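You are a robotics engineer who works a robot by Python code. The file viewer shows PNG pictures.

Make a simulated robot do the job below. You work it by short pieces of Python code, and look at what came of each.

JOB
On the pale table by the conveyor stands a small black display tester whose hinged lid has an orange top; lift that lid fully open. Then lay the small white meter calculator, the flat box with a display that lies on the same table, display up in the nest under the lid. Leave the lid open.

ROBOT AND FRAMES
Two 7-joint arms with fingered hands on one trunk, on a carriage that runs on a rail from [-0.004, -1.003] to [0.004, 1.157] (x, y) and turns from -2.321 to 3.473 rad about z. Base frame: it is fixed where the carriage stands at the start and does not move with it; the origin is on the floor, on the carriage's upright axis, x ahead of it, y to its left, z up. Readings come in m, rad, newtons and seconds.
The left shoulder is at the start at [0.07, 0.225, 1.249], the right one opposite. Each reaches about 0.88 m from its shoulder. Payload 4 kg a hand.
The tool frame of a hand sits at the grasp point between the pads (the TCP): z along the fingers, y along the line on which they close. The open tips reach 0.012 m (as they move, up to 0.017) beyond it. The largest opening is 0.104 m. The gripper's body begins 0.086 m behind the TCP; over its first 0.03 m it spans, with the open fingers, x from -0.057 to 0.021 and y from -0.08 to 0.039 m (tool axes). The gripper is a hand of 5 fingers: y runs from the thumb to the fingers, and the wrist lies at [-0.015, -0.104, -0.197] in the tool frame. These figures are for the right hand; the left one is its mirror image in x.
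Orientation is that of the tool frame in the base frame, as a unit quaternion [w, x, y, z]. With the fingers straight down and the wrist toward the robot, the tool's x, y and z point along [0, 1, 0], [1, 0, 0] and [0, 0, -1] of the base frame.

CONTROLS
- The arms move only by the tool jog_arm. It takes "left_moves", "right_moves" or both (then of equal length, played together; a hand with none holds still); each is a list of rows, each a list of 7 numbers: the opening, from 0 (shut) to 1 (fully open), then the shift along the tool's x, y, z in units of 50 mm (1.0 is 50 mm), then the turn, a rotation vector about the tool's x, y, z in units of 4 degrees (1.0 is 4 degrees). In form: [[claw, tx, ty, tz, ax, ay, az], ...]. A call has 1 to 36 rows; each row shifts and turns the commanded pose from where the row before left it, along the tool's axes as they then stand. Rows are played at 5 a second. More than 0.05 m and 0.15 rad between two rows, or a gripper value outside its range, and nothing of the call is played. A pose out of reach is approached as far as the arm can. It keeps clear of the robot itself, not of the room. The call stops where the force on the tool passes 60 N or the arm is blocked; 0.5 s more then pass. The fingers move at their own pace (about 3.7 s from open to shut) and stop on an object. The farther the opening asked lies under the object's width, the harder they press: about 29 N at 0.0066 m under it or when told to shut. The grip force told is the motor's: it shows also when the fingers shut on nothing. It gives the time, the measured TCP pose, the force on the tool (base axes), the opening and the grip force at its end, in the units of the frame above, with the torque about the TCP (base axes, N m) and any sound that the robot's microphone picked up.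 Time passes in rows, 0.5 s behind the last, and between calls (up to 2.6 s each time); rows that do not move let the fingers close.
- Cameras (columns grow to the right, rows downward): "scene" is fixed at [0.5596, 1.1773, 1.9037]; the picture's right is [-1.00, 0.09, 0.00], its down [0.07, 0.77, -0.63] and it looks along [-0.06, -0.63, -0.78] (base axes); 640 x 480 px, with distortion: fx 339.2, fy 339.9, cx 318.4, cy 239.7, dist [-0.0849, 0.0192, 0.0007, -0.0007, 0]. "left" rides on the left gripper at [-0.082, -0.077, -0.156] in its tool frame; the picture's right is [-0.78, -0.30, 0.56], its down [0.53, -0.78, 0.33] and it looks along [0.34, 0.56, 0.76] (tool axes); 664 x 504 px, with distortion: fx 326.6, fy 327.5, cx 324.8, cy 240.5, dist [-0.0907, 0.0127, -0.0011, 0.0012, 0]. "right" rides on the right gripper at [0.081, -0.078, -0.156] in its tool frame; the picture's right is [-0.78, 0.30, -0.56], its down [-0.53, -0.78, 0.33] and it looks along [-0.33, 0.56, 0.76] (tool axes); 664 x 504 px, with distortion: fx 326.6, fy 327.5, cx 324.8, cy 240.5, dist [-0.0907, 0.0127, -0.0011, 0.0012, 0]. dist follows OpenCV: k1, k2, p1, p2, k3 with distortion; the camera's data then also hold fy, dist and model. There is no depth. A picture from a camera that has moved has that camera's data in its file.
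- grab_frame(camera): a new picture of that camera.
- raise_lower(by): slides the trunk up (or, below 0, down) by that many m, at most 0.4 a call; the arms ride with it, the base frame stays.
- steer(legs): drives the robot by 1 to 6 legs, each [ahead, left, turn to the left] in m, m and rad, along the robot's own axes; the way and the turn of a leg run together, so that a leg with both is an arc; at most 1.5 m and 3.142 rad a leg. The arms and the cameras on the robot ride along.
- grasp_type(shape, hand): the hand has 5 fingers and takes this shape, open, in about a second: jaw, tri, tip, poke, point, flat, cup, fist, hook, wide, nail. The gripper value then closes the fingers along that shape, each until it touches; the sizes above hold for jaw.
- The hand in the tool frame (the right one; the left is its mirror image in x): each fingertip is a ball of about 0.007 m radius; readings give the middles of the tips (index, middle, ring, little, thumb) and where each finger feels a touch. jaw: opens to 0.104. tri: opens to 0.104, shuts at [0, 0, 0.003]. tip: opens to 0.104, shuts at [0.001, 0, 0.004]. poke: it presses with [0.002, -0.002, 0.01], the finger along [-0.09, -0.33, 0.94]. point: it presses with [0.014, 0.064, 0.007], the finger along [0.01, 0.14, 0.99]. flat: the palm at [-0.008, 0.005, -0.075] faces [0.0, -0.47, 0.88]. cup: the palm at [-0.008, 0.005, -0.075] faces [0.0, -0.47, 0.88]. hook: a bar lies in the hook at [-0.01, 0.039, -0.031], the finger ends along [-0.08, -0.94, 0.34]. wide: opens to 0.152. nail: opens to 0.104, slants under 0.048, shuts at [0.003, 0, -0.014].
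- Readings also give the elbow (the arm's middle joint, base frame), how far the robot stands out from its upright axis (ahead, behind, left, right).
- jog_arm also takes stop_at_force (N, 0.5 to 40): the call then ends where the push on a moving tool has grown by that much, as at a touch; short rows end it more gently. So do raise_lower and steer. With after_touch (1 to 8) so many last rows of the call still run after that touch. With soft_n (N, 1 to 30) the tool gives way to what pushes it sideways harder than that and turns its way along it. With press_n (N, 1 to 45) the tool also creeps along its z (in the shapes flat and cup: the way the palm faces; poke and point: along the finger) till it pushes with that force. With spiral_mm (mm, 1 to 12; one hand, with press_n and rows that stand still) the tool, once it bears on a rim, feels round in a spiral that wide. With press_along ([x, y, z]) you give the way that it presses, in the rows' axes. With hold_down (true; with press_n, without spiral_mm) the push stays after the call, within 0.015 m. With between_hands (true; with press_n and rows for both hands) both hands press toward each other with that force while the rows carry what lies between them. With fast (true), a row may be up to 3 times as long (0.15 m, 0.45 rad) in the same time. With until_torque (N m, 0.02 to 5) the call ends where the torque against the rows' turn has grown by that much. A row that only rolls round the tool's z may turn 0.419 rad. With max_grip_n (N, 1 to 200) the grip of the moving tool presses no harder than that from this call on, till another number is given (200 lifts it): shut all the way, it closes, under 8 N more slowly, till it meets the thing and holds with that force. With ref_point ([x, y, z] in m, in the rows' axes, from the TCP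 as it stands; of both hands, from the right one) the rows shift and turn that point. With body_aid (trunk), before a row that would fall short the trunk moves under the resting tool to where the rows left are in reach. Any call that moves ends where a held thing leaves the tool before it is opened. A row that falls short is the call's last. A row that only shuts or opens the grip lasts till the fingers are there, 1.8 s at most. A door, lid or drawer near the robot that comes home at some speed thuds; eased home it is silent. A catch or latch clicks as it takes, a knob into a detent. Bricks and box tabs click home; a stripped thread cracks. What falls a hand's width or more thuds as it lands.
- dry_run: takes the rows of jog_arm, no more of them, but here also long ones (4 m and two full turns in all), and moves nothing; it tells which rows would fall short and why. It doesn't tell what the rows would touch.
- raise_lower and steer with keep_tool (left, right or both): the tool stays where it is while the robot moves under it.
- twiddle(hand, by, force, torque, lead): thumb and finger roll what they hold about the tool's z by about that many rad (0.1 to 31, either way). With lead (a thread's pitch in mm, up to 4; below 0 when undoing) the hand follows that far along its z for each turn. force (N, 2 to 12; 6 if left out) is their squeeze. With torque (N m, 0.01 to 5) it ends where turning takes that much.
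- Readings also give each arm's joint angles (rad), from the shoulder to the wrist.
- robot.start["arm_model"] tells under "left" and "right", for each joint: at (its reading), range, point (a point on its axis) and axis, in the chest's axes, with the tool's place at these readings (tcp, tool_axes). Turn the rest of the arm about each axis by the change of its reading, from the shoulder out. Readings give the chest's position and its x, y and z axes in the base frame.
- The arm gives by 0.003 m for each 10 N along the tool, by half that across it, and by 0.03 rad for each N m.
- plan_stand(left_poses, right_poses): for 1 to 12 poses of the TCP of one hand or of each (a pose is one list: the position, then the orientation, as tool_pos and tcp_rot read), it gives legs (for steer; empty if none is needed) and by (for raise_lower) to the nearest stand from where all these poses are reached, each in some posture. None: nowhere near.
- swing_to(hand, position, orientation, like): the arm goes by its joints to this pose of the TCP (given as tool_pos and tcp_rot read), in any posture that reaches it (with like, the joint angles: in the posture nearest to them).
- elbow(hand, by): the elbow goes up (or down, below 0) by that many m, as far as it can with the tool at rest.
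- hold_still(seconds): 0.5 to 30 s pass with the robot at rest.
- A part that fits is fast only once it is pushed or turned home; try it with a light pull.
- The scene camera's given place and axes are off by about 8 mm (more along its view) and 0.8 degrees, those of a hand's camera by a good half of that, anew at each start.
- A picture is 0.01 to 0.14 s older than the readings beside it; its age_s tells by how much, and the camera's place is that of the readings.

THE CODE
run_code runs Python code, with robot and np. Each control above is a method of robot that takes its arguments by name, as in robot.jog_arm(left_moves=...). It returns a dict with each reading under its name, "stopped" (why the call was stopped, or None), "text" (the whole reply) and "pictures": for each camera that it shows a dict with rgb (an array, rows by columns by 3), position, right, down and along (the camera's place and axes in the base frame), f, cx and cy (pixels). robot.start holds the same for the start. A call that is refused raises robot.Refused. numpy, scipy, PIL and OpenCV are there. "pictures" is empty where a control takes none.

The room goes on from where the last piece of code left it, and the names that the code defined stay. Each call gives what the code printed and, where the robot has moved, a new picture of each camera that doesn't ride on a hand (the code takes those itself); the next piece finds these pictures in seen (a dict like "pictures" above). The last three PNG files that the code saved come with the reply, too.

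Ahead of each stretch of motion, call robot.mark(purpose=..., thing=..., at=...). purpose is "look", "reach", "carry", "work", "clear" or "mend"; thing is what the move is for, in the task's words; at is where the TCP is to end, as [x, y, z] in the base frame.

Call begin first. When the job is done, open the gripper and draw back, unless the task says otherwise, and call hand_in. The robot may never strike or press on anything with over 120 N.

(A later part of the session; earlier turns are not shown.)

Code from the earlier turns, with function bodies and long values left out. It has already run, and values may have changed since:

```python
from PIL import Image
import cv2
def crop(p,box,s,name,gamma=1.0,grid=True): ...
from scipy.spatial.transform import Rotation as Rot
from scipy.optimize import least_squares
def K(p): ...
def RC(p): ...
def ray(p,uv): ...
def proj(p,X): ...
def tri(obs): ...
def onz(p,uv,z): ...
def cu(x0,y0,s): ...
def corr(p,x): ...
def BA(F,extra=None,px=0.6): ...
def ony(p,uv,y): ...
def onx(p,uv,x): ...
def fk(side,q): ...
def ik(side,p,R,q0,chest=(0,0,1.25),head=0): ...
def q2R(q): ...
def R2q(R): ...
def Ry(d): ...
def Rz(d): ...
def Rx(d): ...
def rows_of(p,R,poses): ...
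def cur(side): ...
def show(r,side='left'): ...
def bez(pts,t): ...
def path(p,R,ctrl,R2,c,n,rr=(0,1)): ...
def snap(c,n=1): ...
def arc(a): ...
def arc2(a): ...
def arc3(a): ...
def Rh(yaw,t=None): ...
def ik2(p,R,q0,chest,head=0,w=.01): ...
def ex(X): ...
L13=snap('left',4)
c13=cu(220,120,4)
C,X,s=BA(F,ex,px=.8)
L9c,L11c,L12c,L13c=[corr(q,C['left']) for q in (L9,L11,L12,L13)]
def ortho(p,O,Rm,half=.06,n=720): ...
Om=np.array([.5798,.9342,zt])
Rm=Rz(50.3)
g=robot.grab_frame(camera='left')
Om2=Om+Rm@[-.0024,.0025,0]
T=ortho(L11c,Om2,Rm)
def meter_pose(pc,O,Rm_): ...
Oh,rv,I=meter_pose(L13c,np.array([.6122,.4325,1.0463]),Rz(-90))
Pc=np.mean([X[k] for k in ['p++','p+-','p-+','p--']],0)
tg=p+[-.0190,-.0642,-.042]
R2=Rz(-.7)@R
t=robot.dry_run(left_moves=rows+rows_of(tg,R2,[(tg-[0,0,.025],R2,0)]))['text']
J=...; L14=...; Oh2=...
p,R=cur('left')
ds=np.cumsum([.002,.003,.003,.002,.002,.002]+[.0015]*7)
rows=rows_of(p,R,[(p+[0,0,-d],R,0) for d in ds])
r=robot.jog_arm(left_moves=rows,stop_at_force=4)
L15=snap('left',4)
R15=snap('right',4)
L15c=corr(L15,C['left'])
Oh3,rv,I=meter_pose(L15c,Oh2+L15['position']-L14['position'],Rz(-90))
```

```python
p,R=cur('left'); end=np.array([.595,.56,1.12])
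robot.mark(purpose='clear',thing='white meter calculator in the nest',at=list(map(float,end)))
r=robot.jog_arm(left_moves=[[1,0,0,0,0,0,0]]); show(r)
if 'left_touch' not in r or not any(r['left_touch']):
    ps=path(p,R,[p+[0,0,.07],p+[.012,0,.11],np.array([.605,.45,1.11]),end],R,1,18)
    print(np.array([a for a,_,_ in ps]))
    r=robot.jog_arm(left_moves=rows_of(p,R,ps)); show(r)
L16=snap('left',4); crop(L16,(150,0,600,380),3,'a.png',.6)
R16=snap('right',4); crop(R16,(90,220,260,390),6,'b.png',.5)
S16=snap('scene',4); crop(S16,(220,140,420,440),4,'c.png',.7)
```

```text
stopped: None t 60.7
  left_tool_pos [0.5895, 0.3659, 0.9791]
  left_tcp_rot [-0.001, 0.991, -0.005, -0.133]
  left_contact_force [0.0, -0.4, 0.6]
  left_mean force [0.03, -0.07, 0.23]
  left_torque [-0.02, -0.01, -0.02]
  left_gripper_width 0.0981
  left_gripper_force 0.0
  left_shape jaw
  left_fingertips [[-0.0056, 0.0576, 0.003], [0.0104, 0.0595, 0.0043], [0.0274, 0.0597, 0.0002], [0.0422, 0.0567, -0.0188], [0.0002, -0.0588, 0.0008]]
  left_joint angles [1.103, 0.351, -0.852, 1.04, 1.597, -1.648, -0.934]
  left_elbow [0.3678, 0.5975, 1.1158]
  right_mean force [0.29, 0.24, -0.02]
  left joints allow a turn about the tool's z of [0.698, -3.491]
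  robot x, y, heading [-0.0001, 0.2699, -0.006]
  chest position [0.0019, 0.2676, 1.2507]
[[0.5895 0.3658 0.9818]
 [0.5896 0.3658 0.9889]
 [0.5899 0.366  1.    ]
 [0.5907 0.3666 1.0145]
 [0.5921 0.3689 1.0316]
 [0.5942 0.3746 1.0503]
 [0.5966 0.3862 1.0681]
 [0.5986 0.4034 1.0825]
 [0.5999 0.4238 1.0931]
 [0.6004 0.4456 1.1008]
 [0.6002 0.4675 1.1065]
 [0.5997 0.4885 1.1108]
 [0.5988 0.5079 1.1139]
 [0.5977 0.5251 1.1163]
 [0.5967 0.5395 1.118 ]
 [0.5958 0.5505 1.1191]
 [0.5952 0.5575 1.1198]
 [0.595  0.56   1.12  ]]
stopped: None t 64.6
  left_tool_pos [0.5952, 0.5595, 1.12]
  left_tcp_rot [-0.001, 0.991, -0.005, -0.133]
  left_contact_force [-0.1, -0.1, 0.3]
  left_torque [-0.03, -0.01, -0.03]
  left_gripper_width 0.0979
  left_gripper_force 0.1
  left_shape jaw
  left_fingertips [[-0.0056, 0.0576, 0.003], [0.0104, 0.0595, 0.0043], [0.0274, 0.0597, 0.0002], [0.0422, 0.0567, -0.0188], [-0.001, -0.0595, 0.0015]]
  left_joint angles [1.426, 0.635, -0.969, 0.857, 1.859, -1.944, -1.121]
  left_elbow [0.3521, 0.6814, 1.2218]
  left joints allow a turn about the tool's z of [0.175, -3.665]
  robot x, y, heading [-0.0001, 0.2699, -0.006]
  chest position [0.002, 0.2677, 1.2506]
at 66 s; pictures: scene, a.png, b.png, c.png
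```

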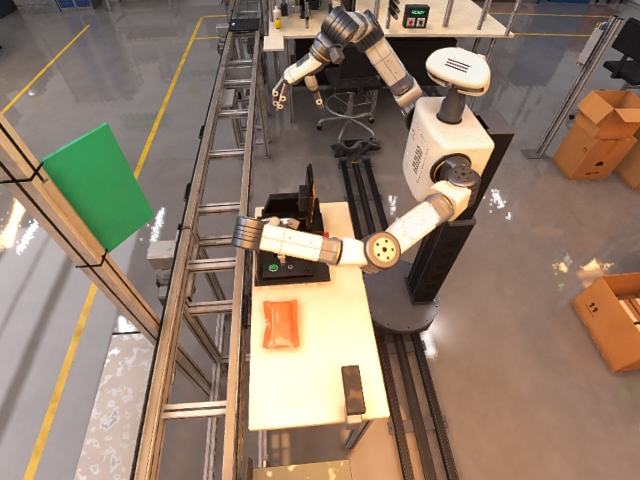

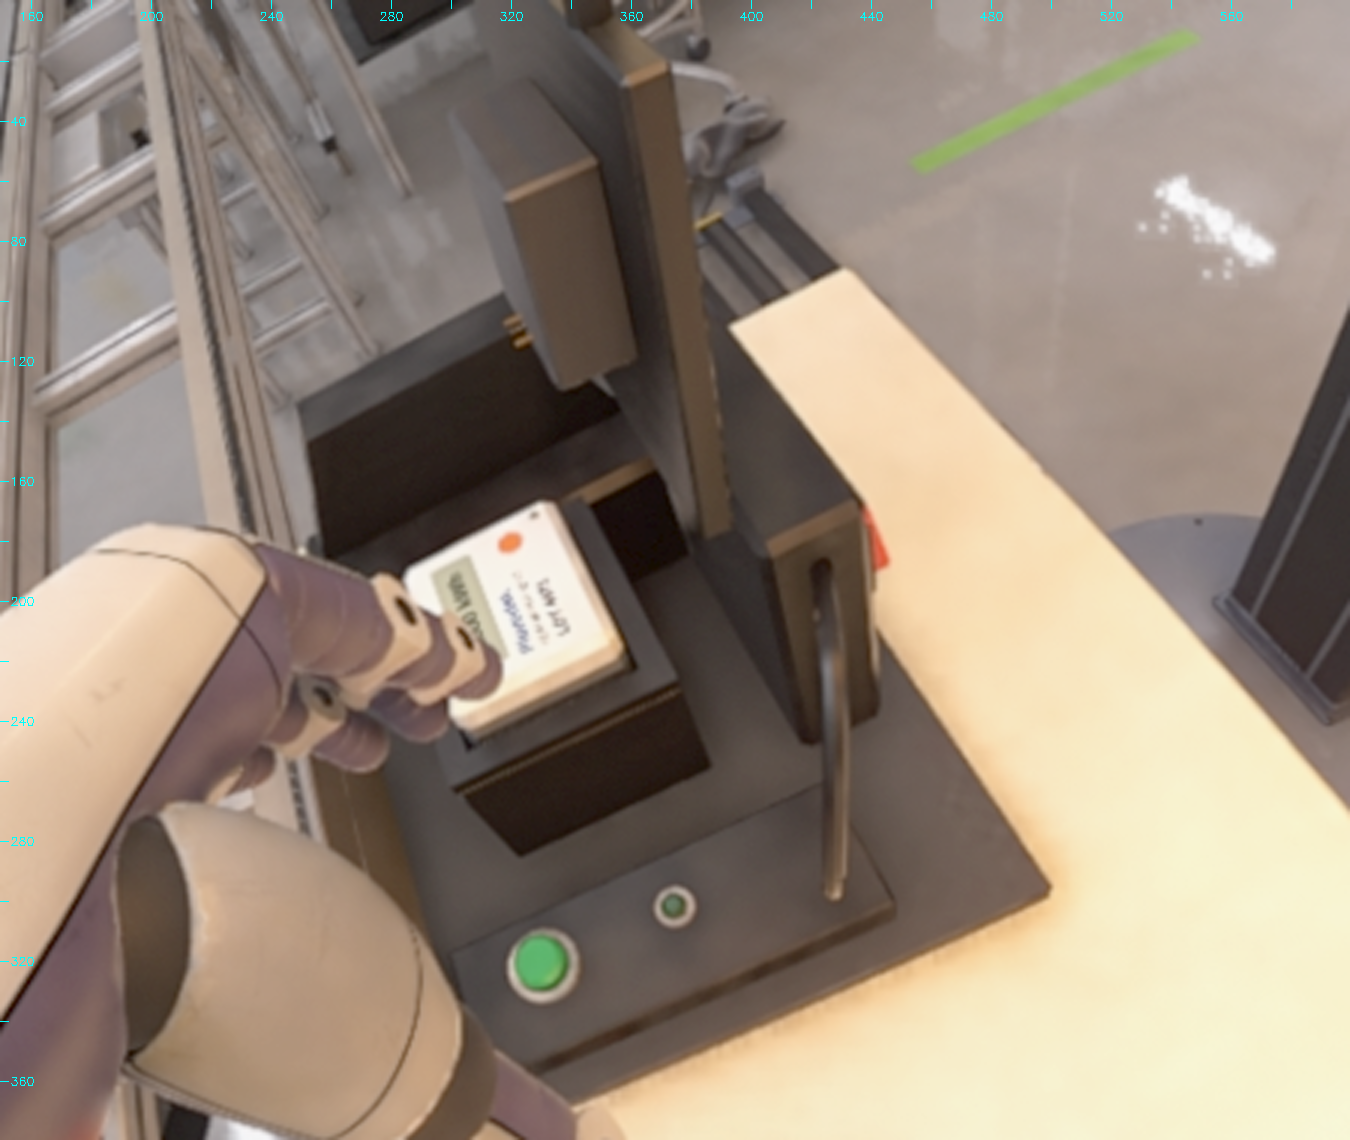

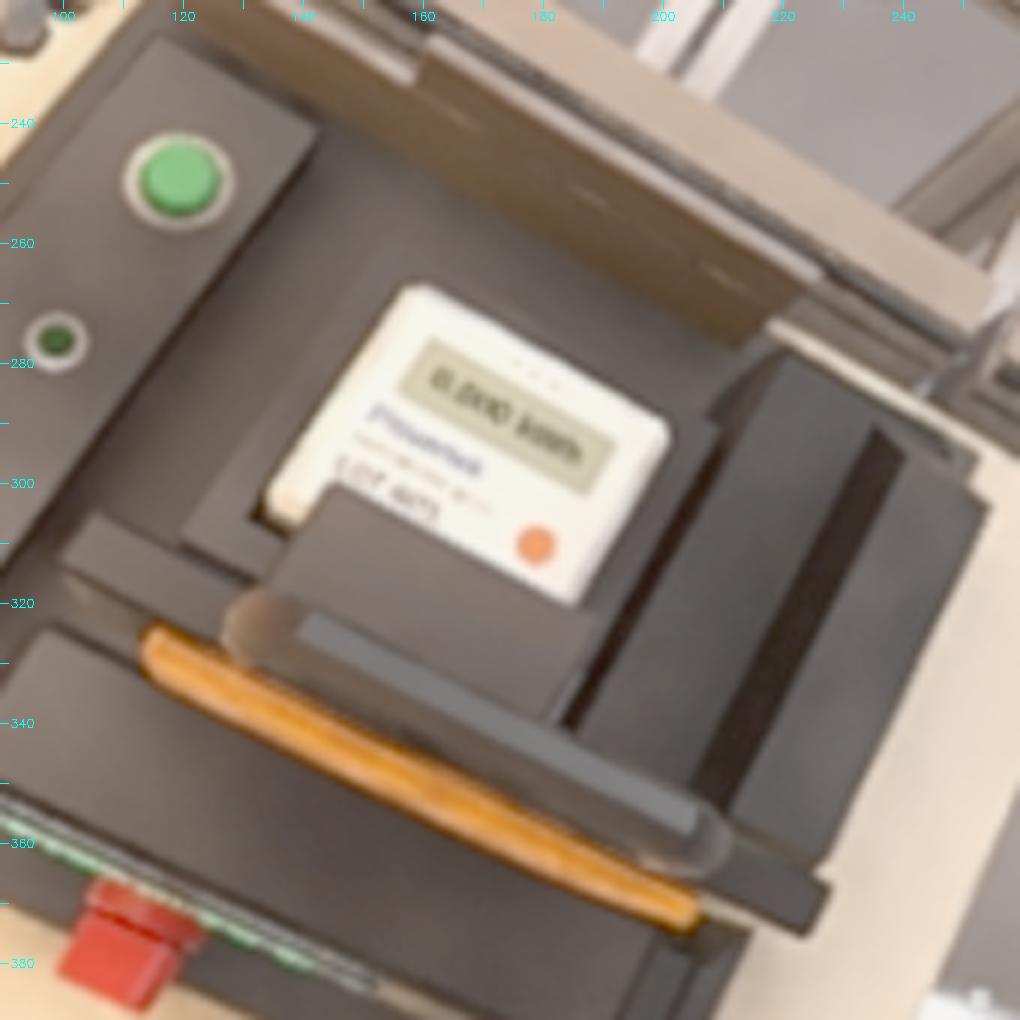

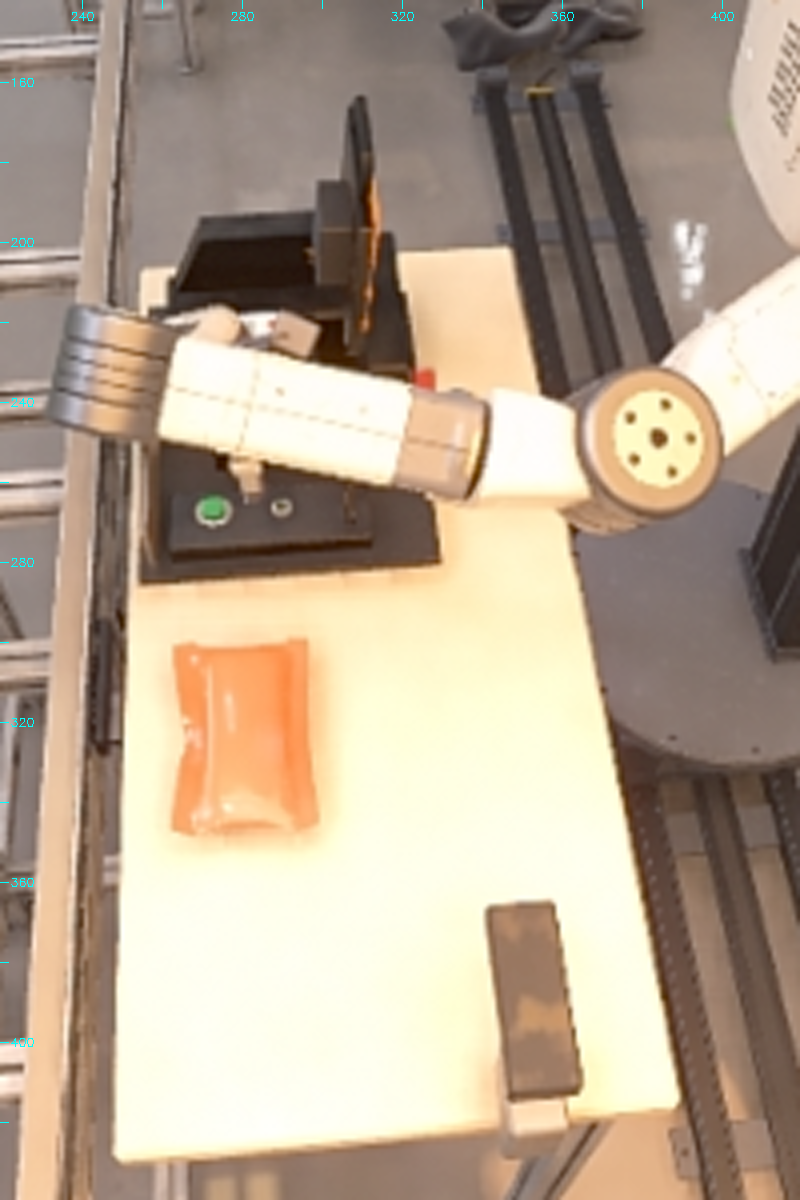

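Request:
hand_in()

```text
Handed in.
```

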